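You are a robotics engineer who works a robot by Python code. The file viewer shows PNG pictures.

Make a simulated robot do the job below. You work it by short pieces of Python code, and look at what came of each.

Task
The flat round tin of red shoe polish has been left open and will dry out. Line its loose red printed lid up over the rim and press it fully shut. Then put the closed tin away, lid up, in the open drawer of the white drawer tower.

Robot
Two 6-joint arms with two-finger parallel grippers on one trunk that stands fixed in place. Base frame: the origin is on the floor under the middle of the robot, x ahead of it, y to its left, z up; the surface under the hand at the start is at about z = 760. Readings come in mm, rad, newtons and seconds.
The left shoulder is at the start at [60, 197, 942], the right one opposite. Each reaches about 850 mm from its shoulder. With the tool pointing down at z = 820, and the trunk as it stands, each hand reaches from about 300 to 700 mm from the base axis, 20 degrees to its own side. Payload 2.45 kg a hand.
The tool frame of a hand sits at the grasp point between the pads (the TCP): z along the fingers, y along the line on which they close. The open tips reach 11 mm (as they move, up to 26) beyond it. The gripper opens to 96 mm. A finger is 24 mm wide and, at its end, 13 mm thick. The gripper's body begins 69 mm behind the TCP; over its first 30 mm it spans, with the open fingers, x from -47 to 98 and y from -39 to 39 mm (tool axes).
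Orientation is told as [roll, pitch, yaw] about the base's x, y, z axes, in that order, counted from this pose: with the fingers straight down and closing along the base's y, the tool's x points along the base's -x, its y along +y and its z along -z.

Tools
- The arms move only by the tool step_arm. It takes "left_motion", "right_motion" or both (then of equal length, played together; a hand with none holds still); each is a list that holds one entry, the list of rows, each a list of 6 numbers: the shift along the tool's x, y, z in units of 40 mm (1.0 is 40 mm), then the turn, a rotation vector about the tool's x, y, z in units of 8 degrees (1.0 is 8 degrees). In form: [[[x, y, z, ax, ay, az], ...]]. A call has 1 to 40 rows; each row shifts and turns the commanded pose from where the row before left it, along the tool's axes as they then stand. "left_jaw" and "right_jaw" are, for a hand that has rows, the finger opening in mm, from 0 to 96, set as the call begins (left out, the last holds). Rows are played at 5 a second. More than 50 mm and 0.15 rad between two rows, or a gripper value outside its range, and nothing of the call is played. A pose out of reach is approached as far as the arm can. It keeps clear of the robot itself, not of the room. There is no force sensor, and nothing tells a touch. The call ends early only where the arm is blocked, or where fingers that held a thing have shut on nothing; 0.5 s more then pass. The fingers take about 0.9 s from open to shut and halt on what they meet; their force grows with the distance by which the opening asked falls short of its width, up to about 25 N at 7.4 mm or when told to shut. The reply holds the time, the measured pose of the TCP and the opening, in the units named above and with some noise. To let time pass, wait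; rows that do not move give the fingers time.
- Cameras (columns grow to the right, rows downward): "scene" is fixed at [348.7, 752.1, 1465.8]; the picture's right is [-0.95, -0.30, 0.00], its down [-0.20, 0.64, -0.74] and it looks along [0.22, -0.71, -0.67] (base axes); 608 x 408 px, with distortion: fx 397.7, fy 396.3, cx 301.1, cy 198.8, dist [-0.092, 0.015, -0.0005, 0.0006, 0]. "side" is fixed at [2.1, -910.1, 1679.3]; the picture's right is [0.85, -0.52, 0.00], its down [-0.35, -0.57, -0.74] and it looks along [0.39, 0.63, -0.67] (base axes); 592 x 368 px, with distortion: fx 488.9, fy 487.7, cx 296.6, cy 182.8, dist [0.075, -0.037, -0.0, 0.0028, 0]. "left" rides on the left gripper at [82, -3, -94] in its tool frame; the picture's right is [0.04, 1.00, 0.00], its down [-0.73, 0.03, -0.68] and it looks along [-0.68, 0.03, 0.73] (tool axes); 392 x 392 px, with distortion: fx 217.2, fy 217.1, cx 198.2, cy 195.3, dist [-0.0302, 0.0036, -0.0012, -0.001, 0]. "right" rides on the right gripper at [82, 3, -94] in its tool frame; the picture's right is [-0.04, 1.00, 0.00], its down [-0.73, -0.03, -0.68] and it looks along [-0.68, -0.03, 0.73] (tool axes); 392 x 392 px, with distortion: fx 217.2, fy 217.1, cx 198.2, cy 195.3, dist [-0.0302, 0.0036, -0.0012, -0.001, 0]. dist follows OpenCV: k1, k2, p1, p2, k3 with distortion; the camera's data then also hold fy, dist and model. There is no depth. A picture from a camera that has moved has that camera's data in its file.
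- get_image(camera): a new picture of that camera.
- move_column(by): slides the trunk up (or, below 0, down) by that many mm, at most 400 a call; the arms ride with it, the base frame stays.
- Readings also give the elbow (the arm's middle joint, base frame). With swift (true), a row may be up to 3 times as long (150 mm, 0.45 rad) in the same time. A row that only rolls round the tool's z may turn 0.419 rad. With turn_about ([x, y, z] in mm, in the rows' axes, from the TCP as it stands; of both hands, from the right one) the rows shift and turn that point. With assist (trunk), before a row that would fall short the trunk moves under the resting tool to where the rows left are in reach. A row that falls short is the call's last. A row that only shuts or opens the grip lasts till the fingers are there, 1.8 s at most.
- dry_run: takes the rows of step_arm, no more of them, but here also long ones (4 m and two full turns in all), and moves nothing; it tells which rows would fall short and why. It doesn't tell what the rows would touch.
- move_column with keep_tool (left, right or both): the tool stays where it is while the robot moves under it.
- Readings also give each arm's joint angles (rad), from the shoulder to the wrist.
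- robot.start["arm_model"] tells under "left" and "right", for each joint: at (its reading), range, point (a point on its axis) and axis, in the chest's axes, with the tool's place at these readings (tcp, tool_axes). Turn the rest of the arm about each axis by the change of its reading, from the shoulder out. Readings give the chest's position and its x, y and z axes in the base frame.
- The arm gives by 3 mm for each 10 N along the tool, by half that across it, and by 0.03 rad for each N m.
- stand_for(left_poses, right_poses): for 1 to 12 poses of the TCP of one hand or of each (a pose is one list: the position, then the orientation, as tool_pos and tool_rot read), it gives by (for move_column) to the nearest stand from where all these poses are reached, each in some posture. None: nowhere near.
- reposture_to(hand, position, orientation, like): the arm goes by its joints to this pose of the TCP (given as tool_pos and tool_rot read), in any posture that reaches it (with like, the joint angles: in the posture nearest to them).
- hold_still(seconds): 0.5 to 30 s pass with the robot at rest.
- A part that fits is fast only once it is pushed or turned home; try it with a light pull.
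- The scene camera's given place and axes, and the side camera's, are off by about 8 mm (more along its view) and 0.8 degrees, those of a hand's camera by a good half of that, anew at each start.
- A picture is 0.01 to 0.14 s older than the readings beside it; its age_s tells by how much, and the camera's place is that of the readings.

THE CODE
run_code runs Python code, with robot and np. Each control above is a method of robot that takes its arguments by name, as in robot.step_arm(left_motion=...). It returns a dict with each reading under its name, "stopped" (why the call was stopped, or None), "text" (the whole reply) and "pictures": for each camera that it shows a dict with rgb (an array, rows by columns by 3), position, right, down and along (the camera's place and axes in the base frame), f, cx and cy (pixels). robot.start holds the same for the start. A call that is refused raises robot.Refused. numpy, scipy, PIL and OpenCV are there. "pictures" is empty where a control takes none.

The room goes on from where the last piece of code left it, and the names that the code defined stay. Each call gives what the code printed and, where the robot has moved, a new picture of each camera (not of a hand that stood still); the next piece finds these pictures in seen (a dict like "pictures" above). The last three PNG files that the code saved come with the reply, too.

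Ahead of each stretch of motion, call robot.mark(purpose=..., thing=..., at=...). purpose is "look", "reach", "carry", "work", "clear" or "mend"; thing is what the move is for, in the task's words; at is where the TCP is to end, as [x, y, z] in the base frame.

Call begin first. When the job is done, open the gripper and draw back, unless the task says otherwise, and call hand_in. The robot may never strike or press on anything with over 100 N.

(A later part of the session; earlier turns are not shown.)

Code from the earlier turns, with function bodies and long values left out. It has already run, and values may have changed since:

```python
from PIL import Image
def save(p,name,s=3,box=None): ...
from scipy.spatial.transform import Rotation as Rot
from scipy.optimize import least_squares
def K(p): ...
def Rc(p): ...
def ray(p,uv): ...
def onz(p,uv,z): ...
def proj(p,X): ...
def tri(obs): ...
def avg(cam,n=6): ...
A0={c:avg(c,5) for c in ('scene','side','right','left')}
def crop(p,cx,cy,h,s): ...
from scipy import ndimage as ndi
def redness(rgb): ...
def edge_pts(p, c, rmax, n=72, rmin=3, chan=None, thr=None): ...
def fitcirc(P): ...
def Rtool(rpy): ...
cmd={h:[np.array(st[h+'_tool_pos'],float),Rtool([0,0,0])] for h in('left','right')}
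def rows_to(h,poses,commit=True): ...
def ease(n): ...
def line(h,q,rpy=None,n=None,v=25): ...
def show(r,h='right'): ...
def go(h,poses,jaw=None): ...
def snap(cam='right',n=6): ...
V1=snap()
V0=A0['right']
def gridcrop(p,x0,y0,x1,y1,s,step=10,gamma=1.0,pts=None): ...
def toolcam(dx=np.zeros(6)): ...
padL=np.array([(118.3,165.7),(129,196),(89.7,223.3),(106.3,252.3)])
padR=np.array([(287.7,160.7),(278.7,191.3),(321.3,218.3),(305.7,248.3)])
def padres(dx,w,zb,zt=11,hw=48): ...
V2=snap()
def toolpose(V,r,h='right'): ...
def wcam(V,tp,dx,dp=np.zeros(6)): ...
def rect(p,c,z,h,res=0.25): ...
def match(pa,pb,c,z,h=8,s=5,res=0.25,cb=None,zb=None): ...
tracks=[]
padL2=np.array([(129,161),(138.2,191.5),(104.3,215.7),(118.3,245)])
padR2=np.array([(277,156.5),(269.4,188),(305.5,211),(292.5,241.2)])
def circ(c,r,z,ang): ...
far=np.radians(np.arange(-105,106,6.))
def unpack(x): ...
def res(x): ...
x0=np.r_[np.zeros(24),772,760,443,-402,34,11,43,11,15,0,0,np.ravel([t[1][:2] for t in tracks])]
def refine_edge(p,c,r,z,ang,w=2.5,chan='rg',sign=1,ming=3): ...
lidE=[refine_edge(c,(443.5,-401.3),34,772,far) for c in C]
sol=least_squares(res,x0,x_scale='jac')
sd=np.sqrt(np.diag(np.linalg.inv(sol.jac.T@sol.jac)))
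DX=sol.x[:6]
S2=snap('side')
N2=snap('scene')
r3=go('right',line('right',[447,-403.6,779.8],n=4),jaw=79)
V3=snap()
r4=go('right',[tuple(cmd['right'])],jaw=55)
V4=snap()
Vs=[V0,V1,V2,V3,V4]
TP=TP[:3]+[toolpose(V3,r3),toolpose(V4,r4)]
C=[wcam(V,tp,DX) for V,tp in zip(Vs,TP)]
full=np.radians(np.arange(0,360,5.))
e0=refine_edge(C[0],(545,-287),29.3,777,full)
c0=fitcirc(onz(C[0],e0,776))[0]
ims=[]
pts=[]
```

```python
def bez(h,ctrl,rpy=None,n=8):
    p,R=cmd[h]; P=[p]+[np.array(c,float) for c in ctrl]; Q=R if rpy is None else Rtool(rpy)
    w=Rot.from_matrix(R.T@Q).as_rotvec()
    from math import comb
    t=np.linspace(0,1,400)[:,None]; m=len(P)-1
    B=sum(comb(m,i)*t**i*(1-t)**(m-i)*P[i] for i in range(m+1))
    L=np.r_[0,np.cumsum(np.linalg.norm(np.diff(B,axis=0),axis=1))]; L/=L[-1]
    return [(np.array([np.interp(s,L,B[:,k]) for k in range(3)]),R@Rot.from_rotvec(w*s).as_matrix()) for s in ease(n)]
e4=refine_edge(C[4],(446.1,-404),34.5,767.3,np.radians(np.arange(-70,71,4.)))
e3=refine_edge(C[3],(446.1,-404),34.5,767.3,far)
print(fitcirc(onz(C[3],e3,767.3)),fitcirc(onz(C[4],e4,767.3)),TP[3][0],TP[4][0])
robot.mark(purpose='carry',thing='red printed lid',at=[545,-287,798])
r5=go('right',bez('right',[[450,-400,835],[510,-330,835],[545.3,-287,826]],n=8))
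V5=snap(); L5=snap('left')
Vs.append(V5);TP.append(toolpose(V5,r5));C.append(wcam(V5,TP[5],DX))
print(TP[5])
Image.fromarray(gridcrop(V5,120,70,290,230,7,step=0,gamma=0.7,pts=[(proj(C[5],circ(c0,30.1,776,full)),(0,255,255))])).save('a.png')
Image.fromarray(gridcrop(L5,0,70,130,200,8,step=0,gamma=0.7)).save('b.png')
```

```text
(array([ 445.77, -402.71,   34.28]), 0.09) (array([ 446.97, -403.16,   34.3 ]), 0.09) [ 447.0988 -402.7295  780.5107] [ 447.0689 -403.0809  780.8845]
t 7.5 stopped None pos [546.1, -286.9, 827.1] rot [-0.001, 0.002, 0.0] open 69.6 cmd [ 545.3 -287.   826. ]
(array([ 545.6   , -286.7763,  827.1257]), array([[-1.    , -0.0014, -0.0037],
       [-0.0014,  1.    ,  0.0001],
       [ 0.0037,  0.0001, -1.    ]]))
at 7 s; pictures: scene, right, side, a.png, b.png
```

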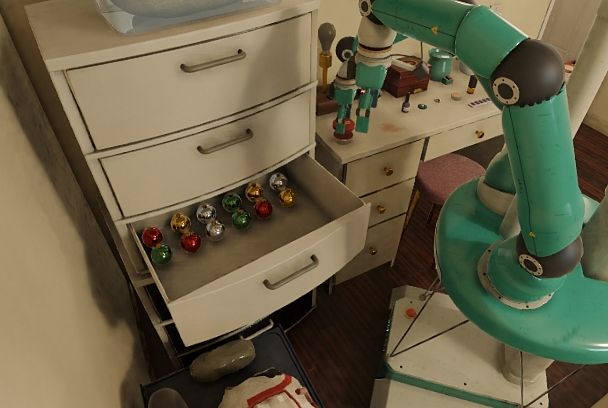

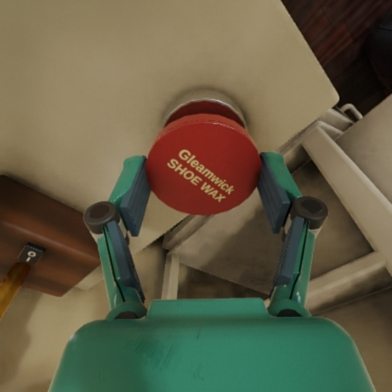

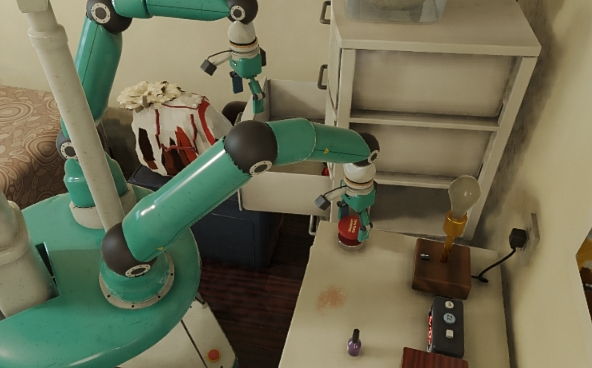

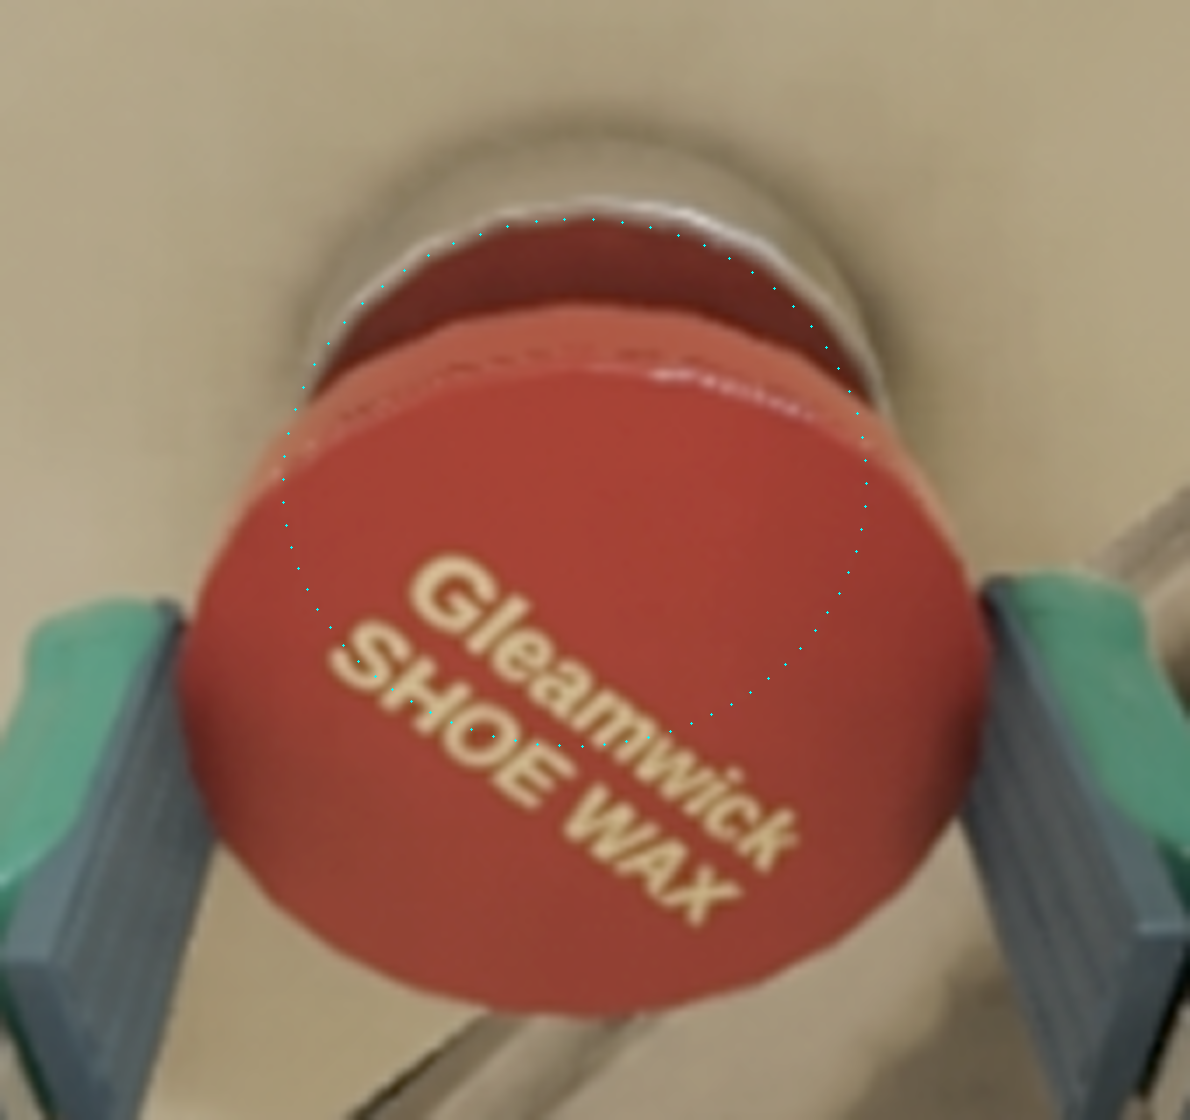

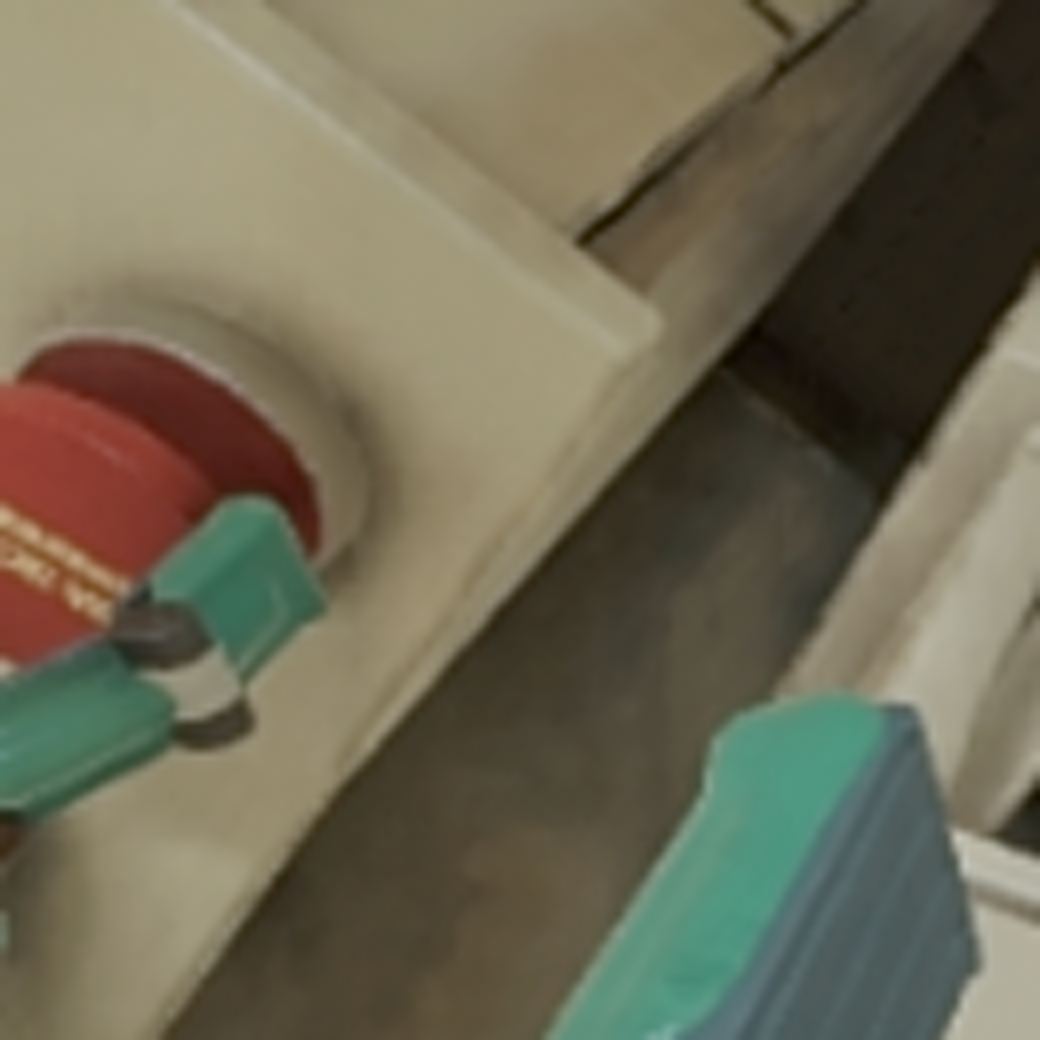

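```python
# add tracks for V3,V4
for kind,c,obs in tracks:
    z=767.3 if kind=='lid' else 756.6
    c2=onz(C[2],obs[2],z)[0]
    for i in((3,) if kind=='lid' else (3,4)):
        m,sc,d=match(C[2],C[i],c2,z)
        if sc>0.8: obs[i]=m
lidE=lidE[:3]+[e3]
tinE={0:e0,
 4:refine_edge(C[4],c0,30.1,776,full),
 5:refine_edge(C[5],(544,-285.6),30.1,776,np.radians(np.arange(125,236,3.))),
 3:refine_edge(C[3],c0,30.1,776,full)}
tinE[4]=tinE[4][tinE[4][:,0]>317];tinE[3]=tinE[3][tinE[3][:,0]>345]
tinE[0]=np.array([p for p in e0 if not(p[1]>158 and p[0]>287)])
NV=6
def unpack(x):
    k=6+6*NV
    return x[:6],x[6:k].reshape(NV,6),x[k],x[k+1],x[k+2:k+5],x[k+5:k+11],x[k+11:k+15],x[k+15:k+16],x[k+16:].reshape(-1,2)
def res(x):
    dx,dp,zl,zd,lc,pd,tn,eb,XY=unpack(x)
    Cs=[wcam(V,tp,dx,d) for V,tp,d in zip(Vs,TP,dp)]
    out=[dx[:3]/2.8,dx[3:]/0.005,(dp[:,:3]/0.35).ravel(),(dp[:,3:]/0.001).ravel(),eb/0.3]
    for (kind,c,obs),xy in zip(tracks,XY):
        for i,uv in obs.items(): out.append((proj(Cs[i],[*xy,zl if kind=='lid' else zd])[0]-uv)/0.1)
    for c,e in zip(Cs,lidE):
        P=onz(c,e,zl);sc=(P-c['position'])@c['along']/217
        out.append(((np.hypot(P[:,0]-lc[0],P[:,1]-lc[1])-lc[2])/sc-eb)/0.35)
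    for i,e in tinE.items():
        c=Cs[i];P=onz(c,e,tn[2]);sc=(P-c['position'])@c['along']/217
        out.append(((np.hypot(P[:,0]-tn[0],P[:,1]-tn[1])-tn[3])/sc-eb)/(0.35 if i in(0,5) else 0.7))
    w,L,zt1,zt2,g1,g2=pd; tc=toolcam(dx)
    for PL,PR,hw,zt in((padL,padR,48,zt1),(padL2,padR2,43.05,zt2)):
        for P,s in((PL,-1),(PR,1)):
            out.append(((proj(tc,[(w,s*(hw+g1),zt),(-w,s*(hw+g1),zt),(w,s*(hw+g2),zt-L),(-w,s*(hw+g2),zt-L)])-P)/0.6).ravel())
    out.append([(zt1-11)/0.5,g1/0.7,g2/0.7])
    return np.concatenate(out)
x0=np.r_[DX,np.zeros(6*NV),767.3,756.6,446,-404,34.4,11,43,11,15,0,0,544,-286,776,30,0,np.ravel([t[1][:2] for t in tracks])]
sol=least_squares(res,x0,x_scale='jac',loss='soft_l1',f_scale=2);sd=np.sqrt(np.diag(np.linalg.inv(sol.jac.T@sol.jac)))
for a,b in list(zip(unpack(sol.x),unpack(sd)))[:8]: print(a,'+-',b if np.ndim(b)<2 else '')
print(sol.cost,len(sol.fun))
DX,dp,zl,zd,lc,pd,tn,eb,XY=unpack(sol.x)
C=[wcam(V,tp,DX,d) for V,tp,d in zip(Vs,TP,dp)]
LT=[xy-lc[:2] for (k,c,o),xy in zip(tracks,XY) if k=='lid']
nearang=np.radians(np.arange(140,221,4.))
eB3=refine_edge(C[3],lc[:2],lc[2],zd,nearang); 
HB=least_squares(lambda h:np.hypot(*(onz(C[3],eB3,zl-h[0])[:,:2]-lc[:2]).T)-lc[2],[10.]).x[0];print('skirt',HB)
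def lidpose(c,g):
    g=np.array(g,float)
    ms=[]
    for t in LT:
        m,sc,d=match(C[3],c,lc[:2]+t,zl,cb=g[:2]+t,zb=g[2]); 
        if sc>0.8: ms.append((t,m,d))
    g2=g.copy(); g2[:2]+=np.mean([m[2] for m in ms],0)
    ef=refine_edge(c,g2[:2],lc[2],g2[2],np.radians(np.arange(-100,101,4.)))
    en=refine_edge(c,g2[:2],lc[2],g2[2]-HB,nearang)
    def f(x):
        R=Rot.from_rotvec(x[3:]).as_matrix();o=[]
        for t,m,_ in ms:o.append((proj(c,x[:3]+R@[*t,0])[0]-m)/0.1)
        for e,h in((ef,0),(en,-HB)):
            if len(e)==0: continue
            d=ray(c,e)@R;p=R.T@(c['position']-x[:3]);P=p+d*((h-p[2])/d[:,2])[:,None]
            o.append((np.hypot(P[:,0],P[:,1])-lc[2]-(eb*0.6 if h==0 else 0))/0.25)
        return np.concatenate(o)
    s=least_squares(f,np.r_[g2,0,0,0],x_scale='jac',loss='soft_l1')
    print('lid',s.x[:3].round(2),'tilt deg',np.degrees(s.x[3:]).round(2),'sd',np.sqrt(np.diag(np.linalg.inv(s.jac.T@s.jac))).round(3),len(ms),len(ef),len(en),round(s.cost,1))
    return s.x
lp3=lidpose(C[3],[*lc[:2],zl]);lp4=lidpose(C[4],[*lc[:2],zl]);lp5=lidpose(C[5],lp4[:3]+TP[5][0]-TP[4][0])
print('tin - lid',tn[:3]-lp5[:3])
```

```text
[-1.3731 -2.7252  3.1149  0.0012 -0.0014 -0.0049] +- [0.9042 0.2564 1.2092 0.0014 0.0016 0.0019]
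[[ 0.0793 -0.1694  0.1679 -0.     -0.0004  0.0003]
 [ 0.5122  0.5008 -0.3863  0.0004 -0.0001 -0.0002]
 [ 0.0133  0.9553 -0.1645  0.0001  0.0002 -0.0005]
 [-0.2999 -0.4605  0.3196 -0.0002 -0.0007  0.0003]
 [-0.2839 -0.5307  0.0906 -0.0002  0.001   0.0001]
 [ 0.0333  0.0003 -0.0456  0.     -0.     -0.    ]] +- 
766.6494518000235 +- 1.271596530515693
756.345766401672 +- 1.3606181193066627
[ 446.3672 -403.0641   34.6795] +- [0.9429 0.252  0.1432]
[11.3804 41.9566 10.9147 15.1858 -0.4428  0.9645] +- [0.1715 0.5276 0.498  0.5483 0.4988 0.5184]
[ 544.3949 -285.7032  775.064    30.5032] +- [0.9818 0.3083 1.2718 0.1796]
[-0.0765] +- [0.1086]
57.72005378965255 520
skirt 8.81976264970675
lid [ 446.41 -403.07  766.57] tilt deg [0.06 0.09 0.01] sd [0.103 0.027 0.146 0.003 0.003 0.003] 5 51 21 9.2
lid [ 446.85 -403.62  766.96] tilt deg [ 0.09  0.13 -0.02] sd [0.112 0.027 0.161 0.003 0.003 0.003] 5 51 21 12.4
lid [ 545.36 -286.79  813.31] tilt deg [-0.23  0.01 -0.11] sd [0.139 0.027 0.213 0.003 0.005 0.004] 5 51 21 33.9
tin - lid [ -0.9646   1.0903 -38.2428]
at 7 s; pictures: none, as the robot has not moved
```

```python
robot.mark(purpose='carry',thing='red printed lid',at=[544.4,-285.8,791])
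r6=go('right',line('right',[544.3,-285.9,801],n=4))
V6=snap(); L6=snap('left')
tp6=toolpose(V6,r6);c6=wcam(V6,tp6,DX);print(tp6)
lp6=lidpose(c6,lp5[:3]+tp6[0]-TP[5][0]);print('tin - lid',tn[:3]-lp6[:3])
def ov(V,c): return gridcrop(V,135,75,275,165,9,step=0,gamma=0.7,pts=[(proj(c,circ(tn,tn[3],tn[2],full)),(0,255,255)),(proj(c,circ(tn,32,zd,full)),(255,255,0))])
Image.fromarray(np.vstack([ov(V5,C[5]),ov(V6,c6)])).save('a.png')
Image.fromarray(gridcrop(L6,0,90,80,170,12,step=0,gamma=0.7)).save('b.png')
for uv in((339,99),(300,130),(160,236),(310,50),(290,18)):
    c=onz(C[5],uv,zd)[0];print(uv,c.round(1),match(C[5],c6,c,zd,h=10,s=3)[1:])
```

```text
t 8.5 stopped None pos [545.3, -286.1, 801.7] rot [0.001, 0.003, 0.0] open 69.6 cmd [ 544.3 -285.9  801. ]
(array([ 545.544 , -285.9675,  802.0667]), array([[-1.    , -0.0008, -0.0037],
       [-0.0008,  1.    ,  0.0007],
       [ 0.0037,  0.0007, -1.    ]]))
lid [ 545.49 -285.98  788.13] tilt deg [-0.11  0.11 -0.05] sd [0.121 0.028 0.18  0.003 0.004 0.003] 5 51 21 20.2
tin - lid [ -1.0991   0.2754 -13.066 ]
(339, 99) [ 522.2 -186.4  756.3] (np.float32(0.6057594), array([-0.0674, -0.3929]))
(300, 130) [ 545.7 -208.5  756.3] (np.float32(0.50138116), array([-0.7468,  1.4938]))
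(160, 236) [ 679.5 -341.4  756.3] (0, None)
(310, 50) [ 491.2 -216.9  756.3] (np.float32(0.9880292), array([-1.6175, -2.6331]))
(290, 18) [ 474.7 -233.4  756.3] (np.float32(0.9952813), array([-0.2811, -1.4313]))
at 9 s; pictures: scene, right, side, a.png, b.png
```

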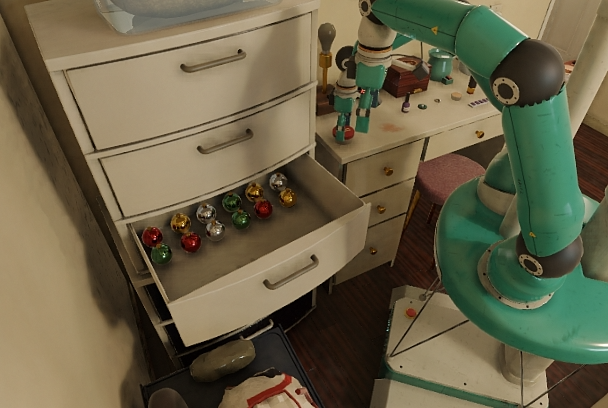

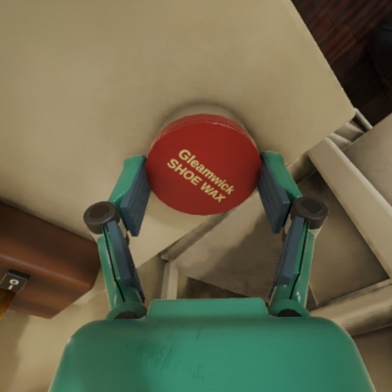

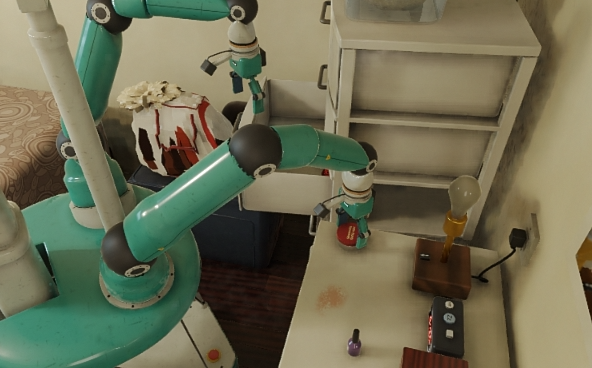

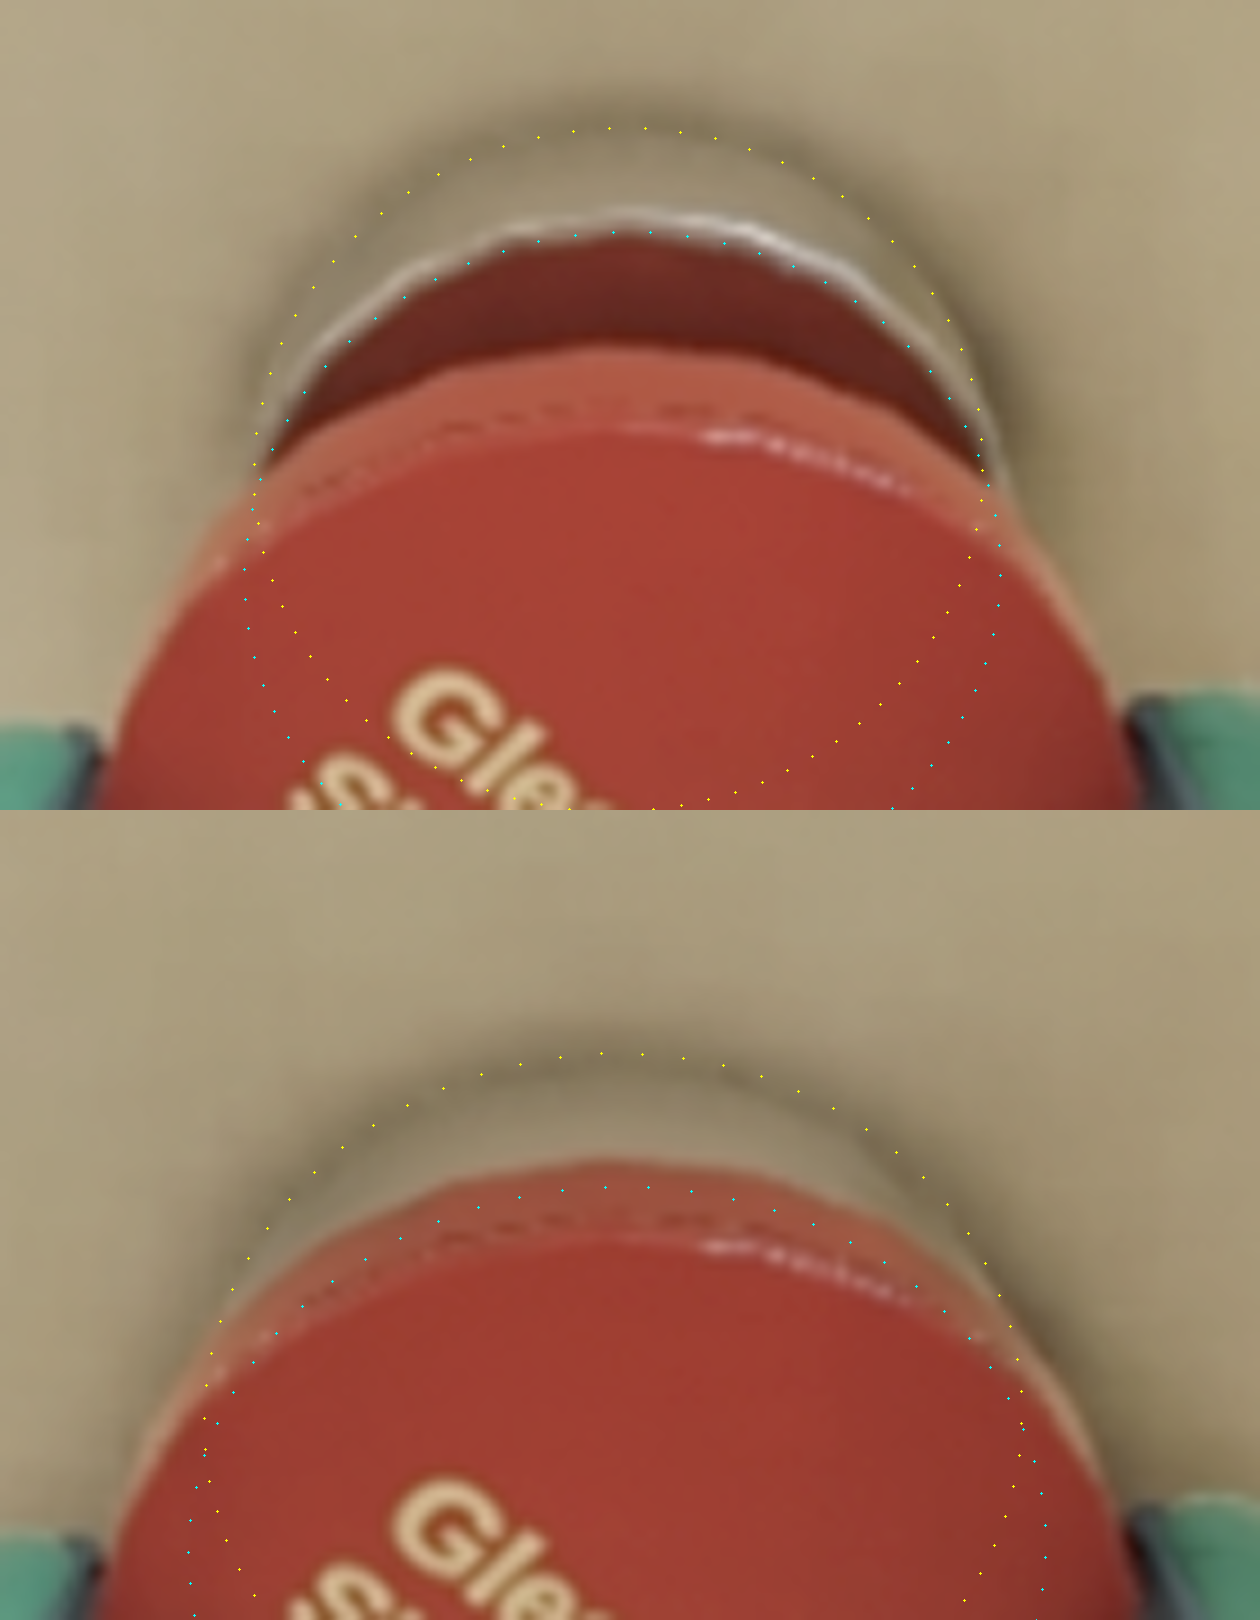

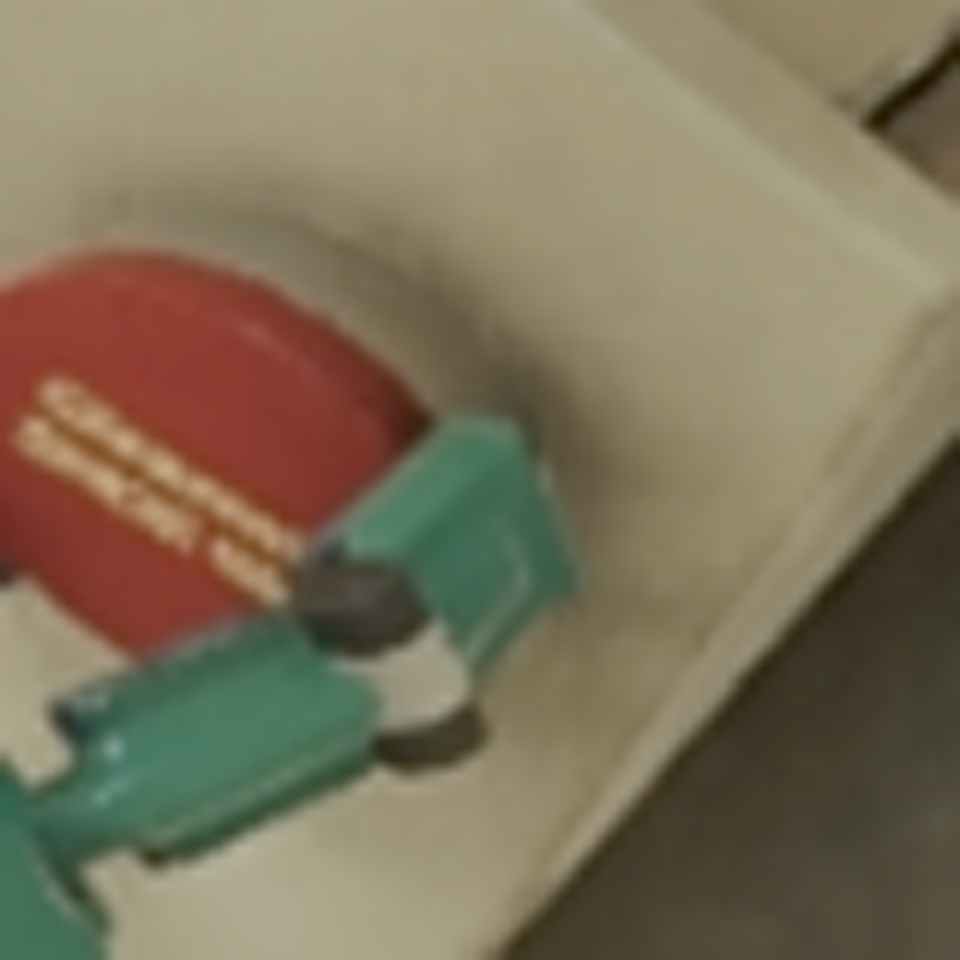

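```python
robot.mark(purpose='work',thing='red printed lid onto the tin of shoe polish',at=[544.4,-285.8,790])
Rd=cmd['right'][1]
r7=go('right',[(np.array([543.8,-285.8,z]),Rd) for z in(799,796,793,790,787,784)])
V7=snap(); L7=snap('left')
tp7=toolpose(V7,r7);c7=wcam(V7,tp7,DX);print(tp7)
lp7=lidpose(c7,lp5[:3]+tp7[0]-TP[5][0]);print('tin - lid',tn[:3]-lp7[:3],'lid - tcp',lp7[:3]-tp7[0])
Image.fromarray(np.vstack([ov(V6,c6),ov(V7,c7)])).save('a.png')
Image.fromarray(np.hstack([gridcrop(A0['left'],0,95,60,160,12,step=0,gamma=0.7),gridcrop(L7,0,95,60,160,12,step=0,gamma=0.7)])).save('b.png')
print(r7['text'])
```

```text
t 10.0 stopped None pos [543.5, -285.9, 792.1] rot [0.0, 0.0, 0.001] open 69.6 cmd [ 543.8 -285.8  784. ]
(array([ 543.336 , -286.0286,  791.8854]), array([[-1.    , -0.0011, -0.0002],
       [-0.0011,  1.    ,  0.0002],
       [ 0.0002,  0.0002, -1.    ]]))
lid [ 543.26 -286.05  778.09] tilt deg [-0.14  0.11 -0.08] sd [0.121 0.027 0.178 0.003 0.003 0.003] 5 51 21 19.1
tin - lid [ 1.1361  0.346  -3.0289] lid - tcp [ -0.0772  -0.0206 -13.7926]
time: 10.0
left_tool_pos: [436.7, 24.8, 1044.6]
left_tool_rot: [-0.001, 0.0, 0.0]
left_opening: 96.3
left_joint angles: [-0.627, 0.464, 0.0, 1.363, -0.281, 1.529, 0.668]
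left_elbow: [207.7, 195.1, 1245.7]
right_tool_pos: [543.5, -285.9, 792.1]
right_tool_rot: [0.0, 0.0, 0.001]
right_opening: 69.6
right_joint angles: [0.12, 0.677, 0.0, 1.527, -0.433, 0.942, 0.138]
right_elbow: [297.4, -306.4, 1157.3]
right joints allow a turn about the tool's z of: [2.793, -3.142]
trunk travel left (down, up): [-416.0, 174.0]
chest position: [-1.0, 1.2, 940.5]
chest axes: [[1.0, 0.0, 0.0008], [0.0, 1.0, -0.0005], [-0.0008, 0.0005, 1.0]]
at 10 s; pictures: scene, right, side, a.png, b.png
```

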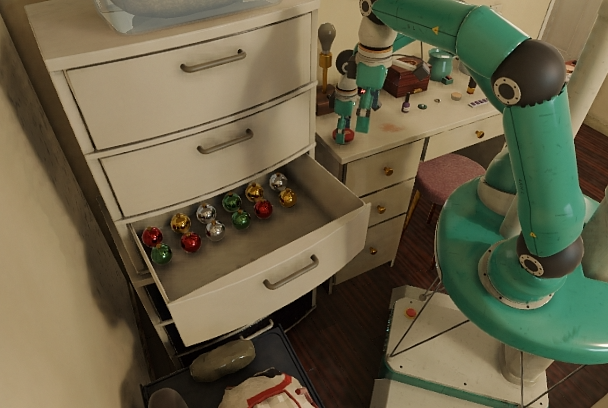

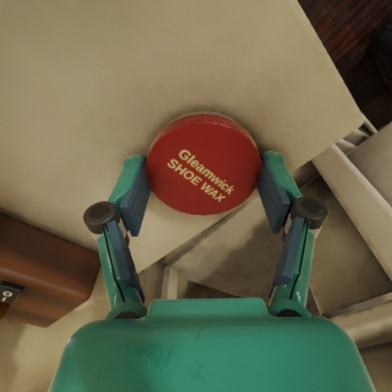

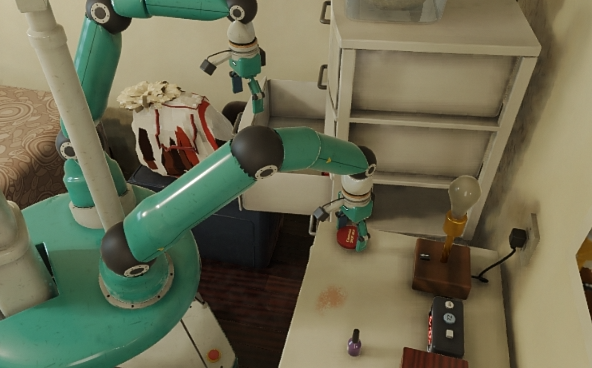

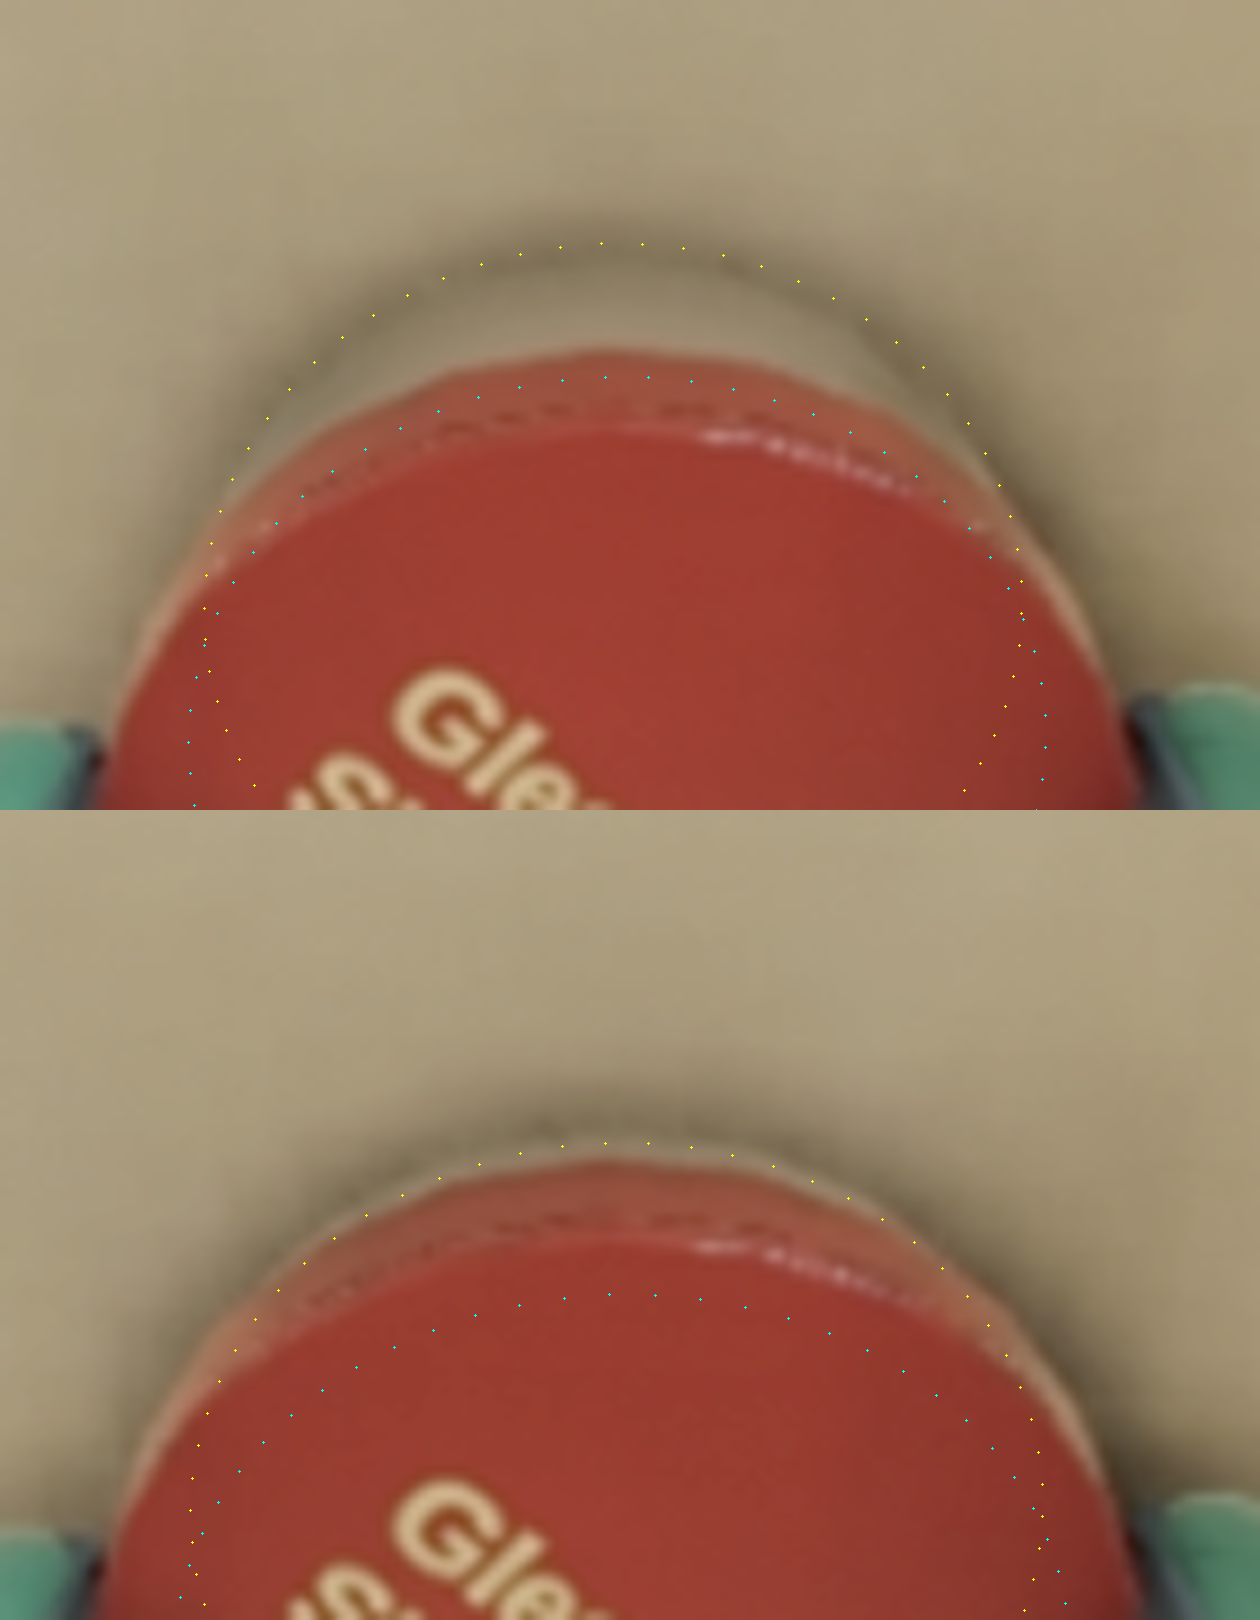

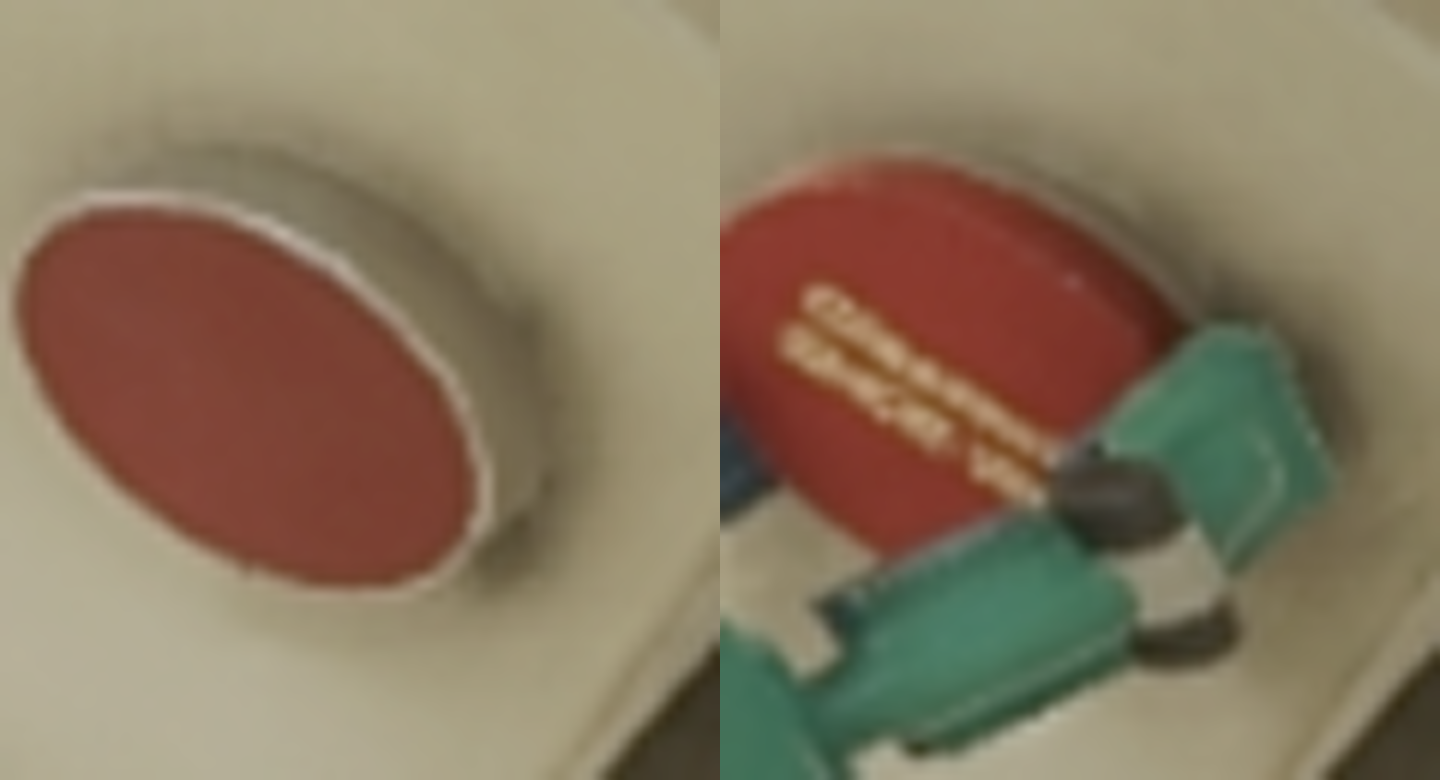

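```python
r8=go('right',[(np.array([544.0,-285.8,z]),Rd) for z in(782,780,778,778)])
V8=snap(); L8=snap('left')
tp8=toolpose(V8,r8);c8=wcam(V8,tp8,DX);print(tp8)
try:
    lp8=lidpose(c8,lp7[:3]);print('tin - lid',tn[:3]-lp8[:3],'lid - tcp',lp8[:3]-tp8[0])
except Exception as e: print(e)
Image.fromarray(np.vstack([ov(V7,c7),ov(V8,c8)])).save('a.png')
Image.fromarray(np.hstack([gridcrop(L7,0,95,60,160,12,step=0,gamma=0.7),gridcrop(L8,0,95,60,160,12,step=0,gamma=0.7)])).save('b.png')
```

```text
t 10.8 stopped None pos [545.0, -286.1, 788.7] rot [0.0, -0.002, 0.001] open 69.6 cmd [ 544.  -285.8  778. ]
(array([ 544.686 , -285.6919,  788.1716]), array([[-1.    , -0.0014,  0.0024],
       [-0.0014,  1.    , -0.0013],
       [-0.0024, -0.0013, -1.    ]]))
lid [ 544.17 -285.72  777.66] tilt deg [-0.12  0.11 -0.02] sd [0.121 0.027 0.172 0.003 0.003 0.003] 5 51 21 17.9
tin - lid [ 0.2292  0.0135 -2.5932] lid - tcp [ -0.5203  -0.0249 -10.5144]
at 11 s; pictures: scene, right, side, a.png, b.png
```

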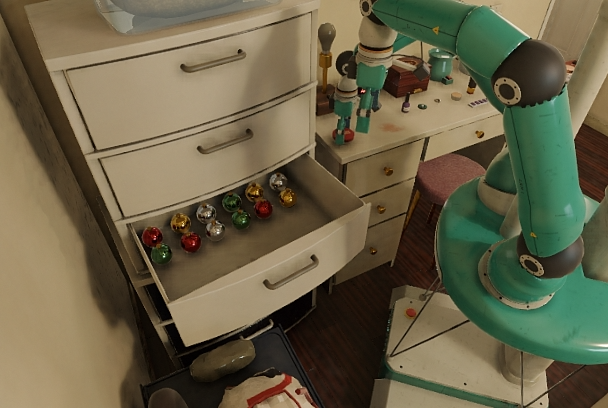

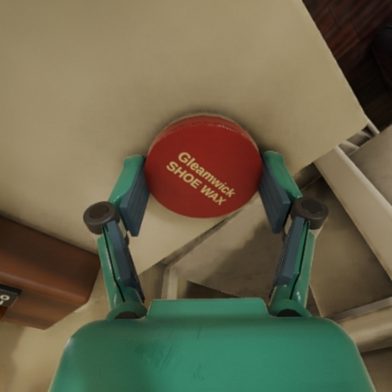

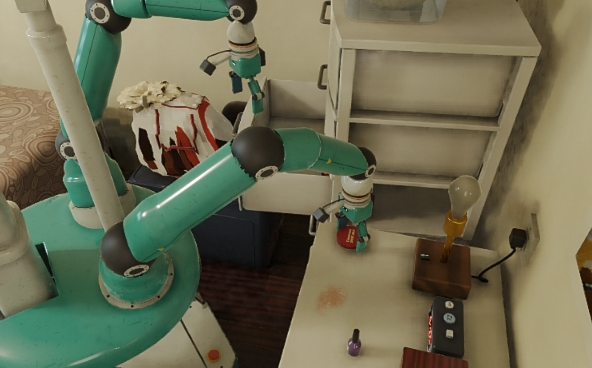

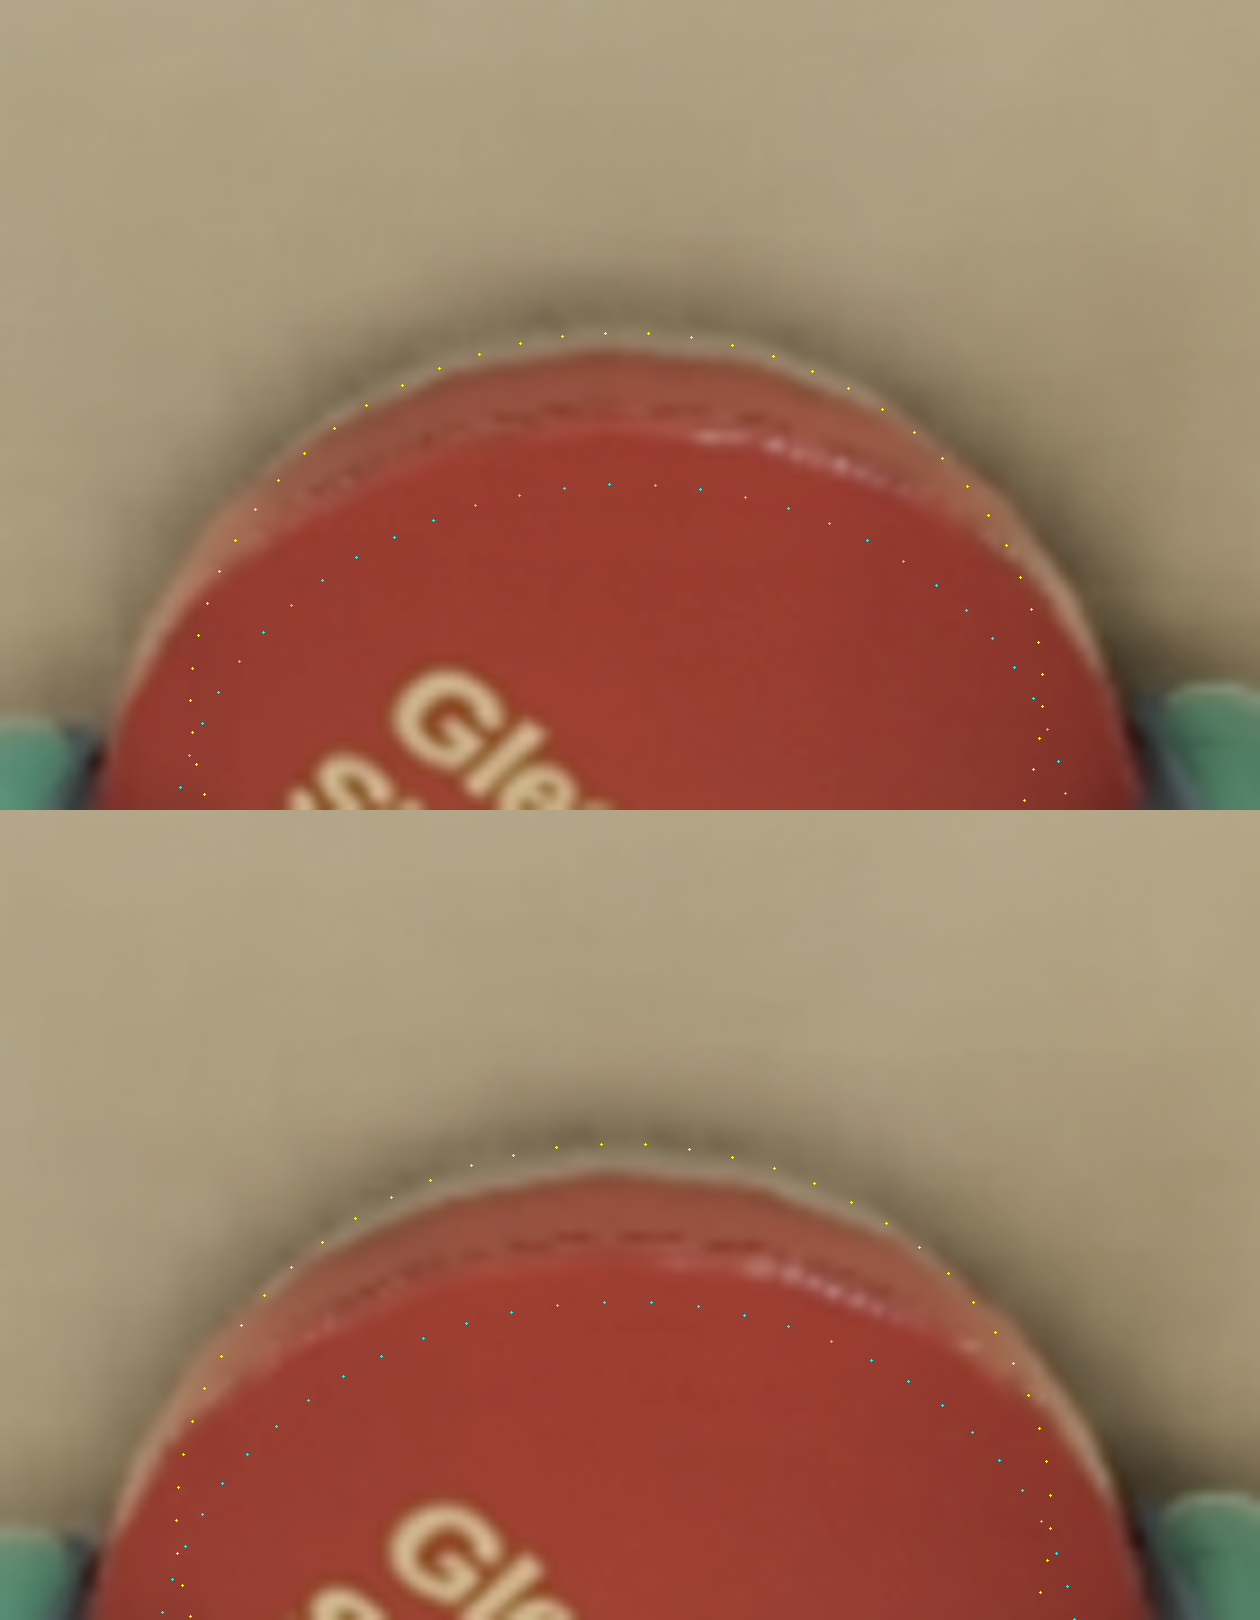

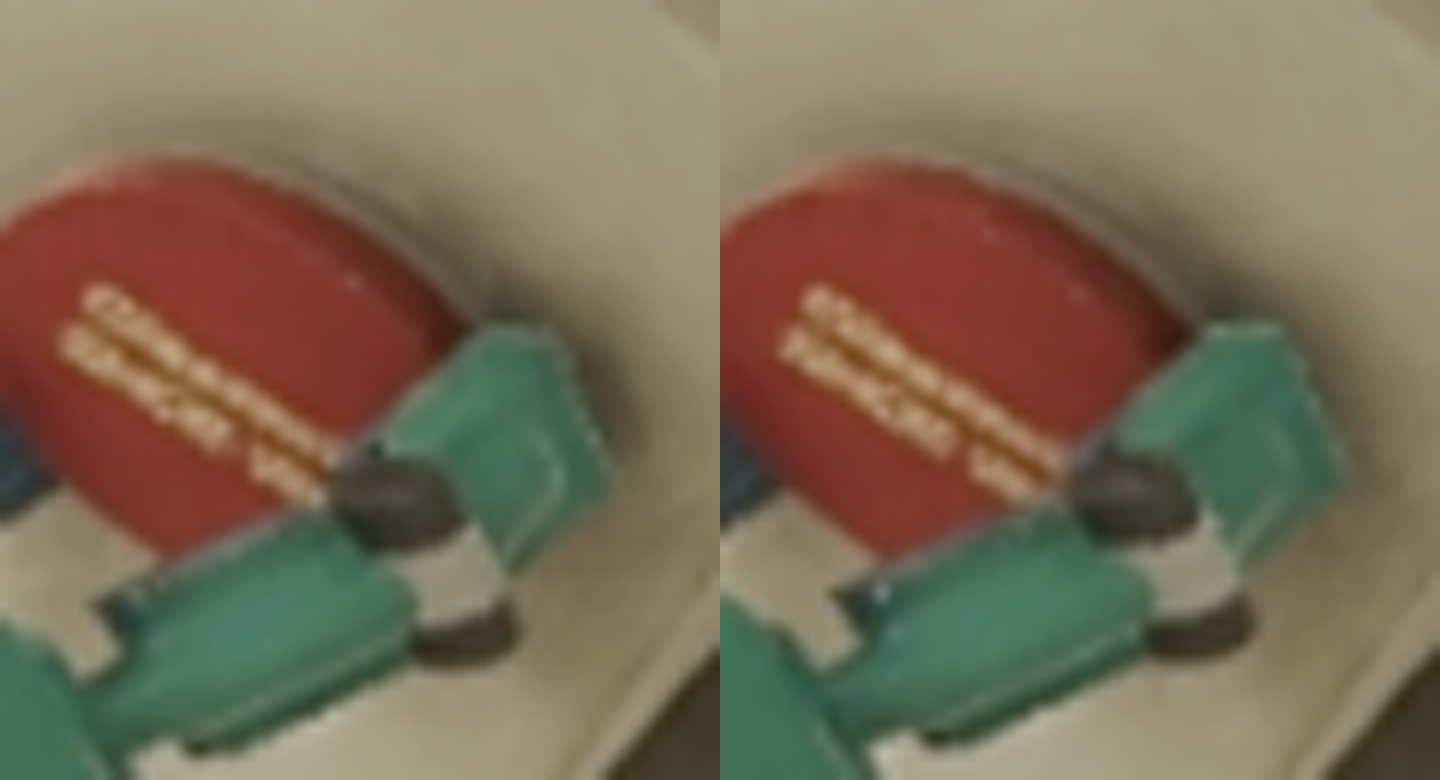

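```python
robot.mark(purpose='work',thing='lid of the tin of shoe polish (light pull)',at=[544.4,-285.8,802])
r9=go('right',[(np.array([544.0,-285.8,z]),Rd) for z in(783,789,795,799,801)])
V9=snap(); L9=snap('left'); S9=snap('side')
tp9=toolpose(V9,r9);c9=wcam(V9,tp9,DX);print(tp9)
try:
    lp9=lidpose(c9,lp8[:3]+tp9[0]-tp8[0]);print('lid - tcp',lp9[:3]-tp9[0])
except Exception as e: print(e)
Image.fromarray(np.vstack([ov(V8,c8),ov(V9,c9)])).save('a.png')
Image.fromarray(np.hstack([gridcrop(L6,0,95,60,160,12,step=0,gamma=0.7),gridcrop(L9,0,95,60,160,12,step=0,gamma=0.7)])).save('b.png')
Image.fromarray(gridcrop(S9,320,205,385,265,12,step=0,gamma=0.7)).save('c.png')
```

```text
t 12.2 stopped None pos [544.0, -286.0, 802.2] rot [0.003, 0.004, 0.001] open 69.6 cmd [ 544.  -285.8  801. ]
(array([ 543.9423, -285.2644,  802.0136]), array([[-1.    , -0.0018, -0.0043],
       [-0.0018,  1.    ,  0.0018],
       [ 0.0043,  0.0018, -1.    ]]))
lid [ 543.38 -285.27  791.36] tilt deg [0.11 0.35 0.07] sd [0.127 0.027 0.19  0.003 0.004 0.003] 5 51 21 27.6
lid - tcp [ -0.5628  -0.0063 -10.6548]
at 12 s; pictures: scene, right, side, a.png, b.png, c.png
```

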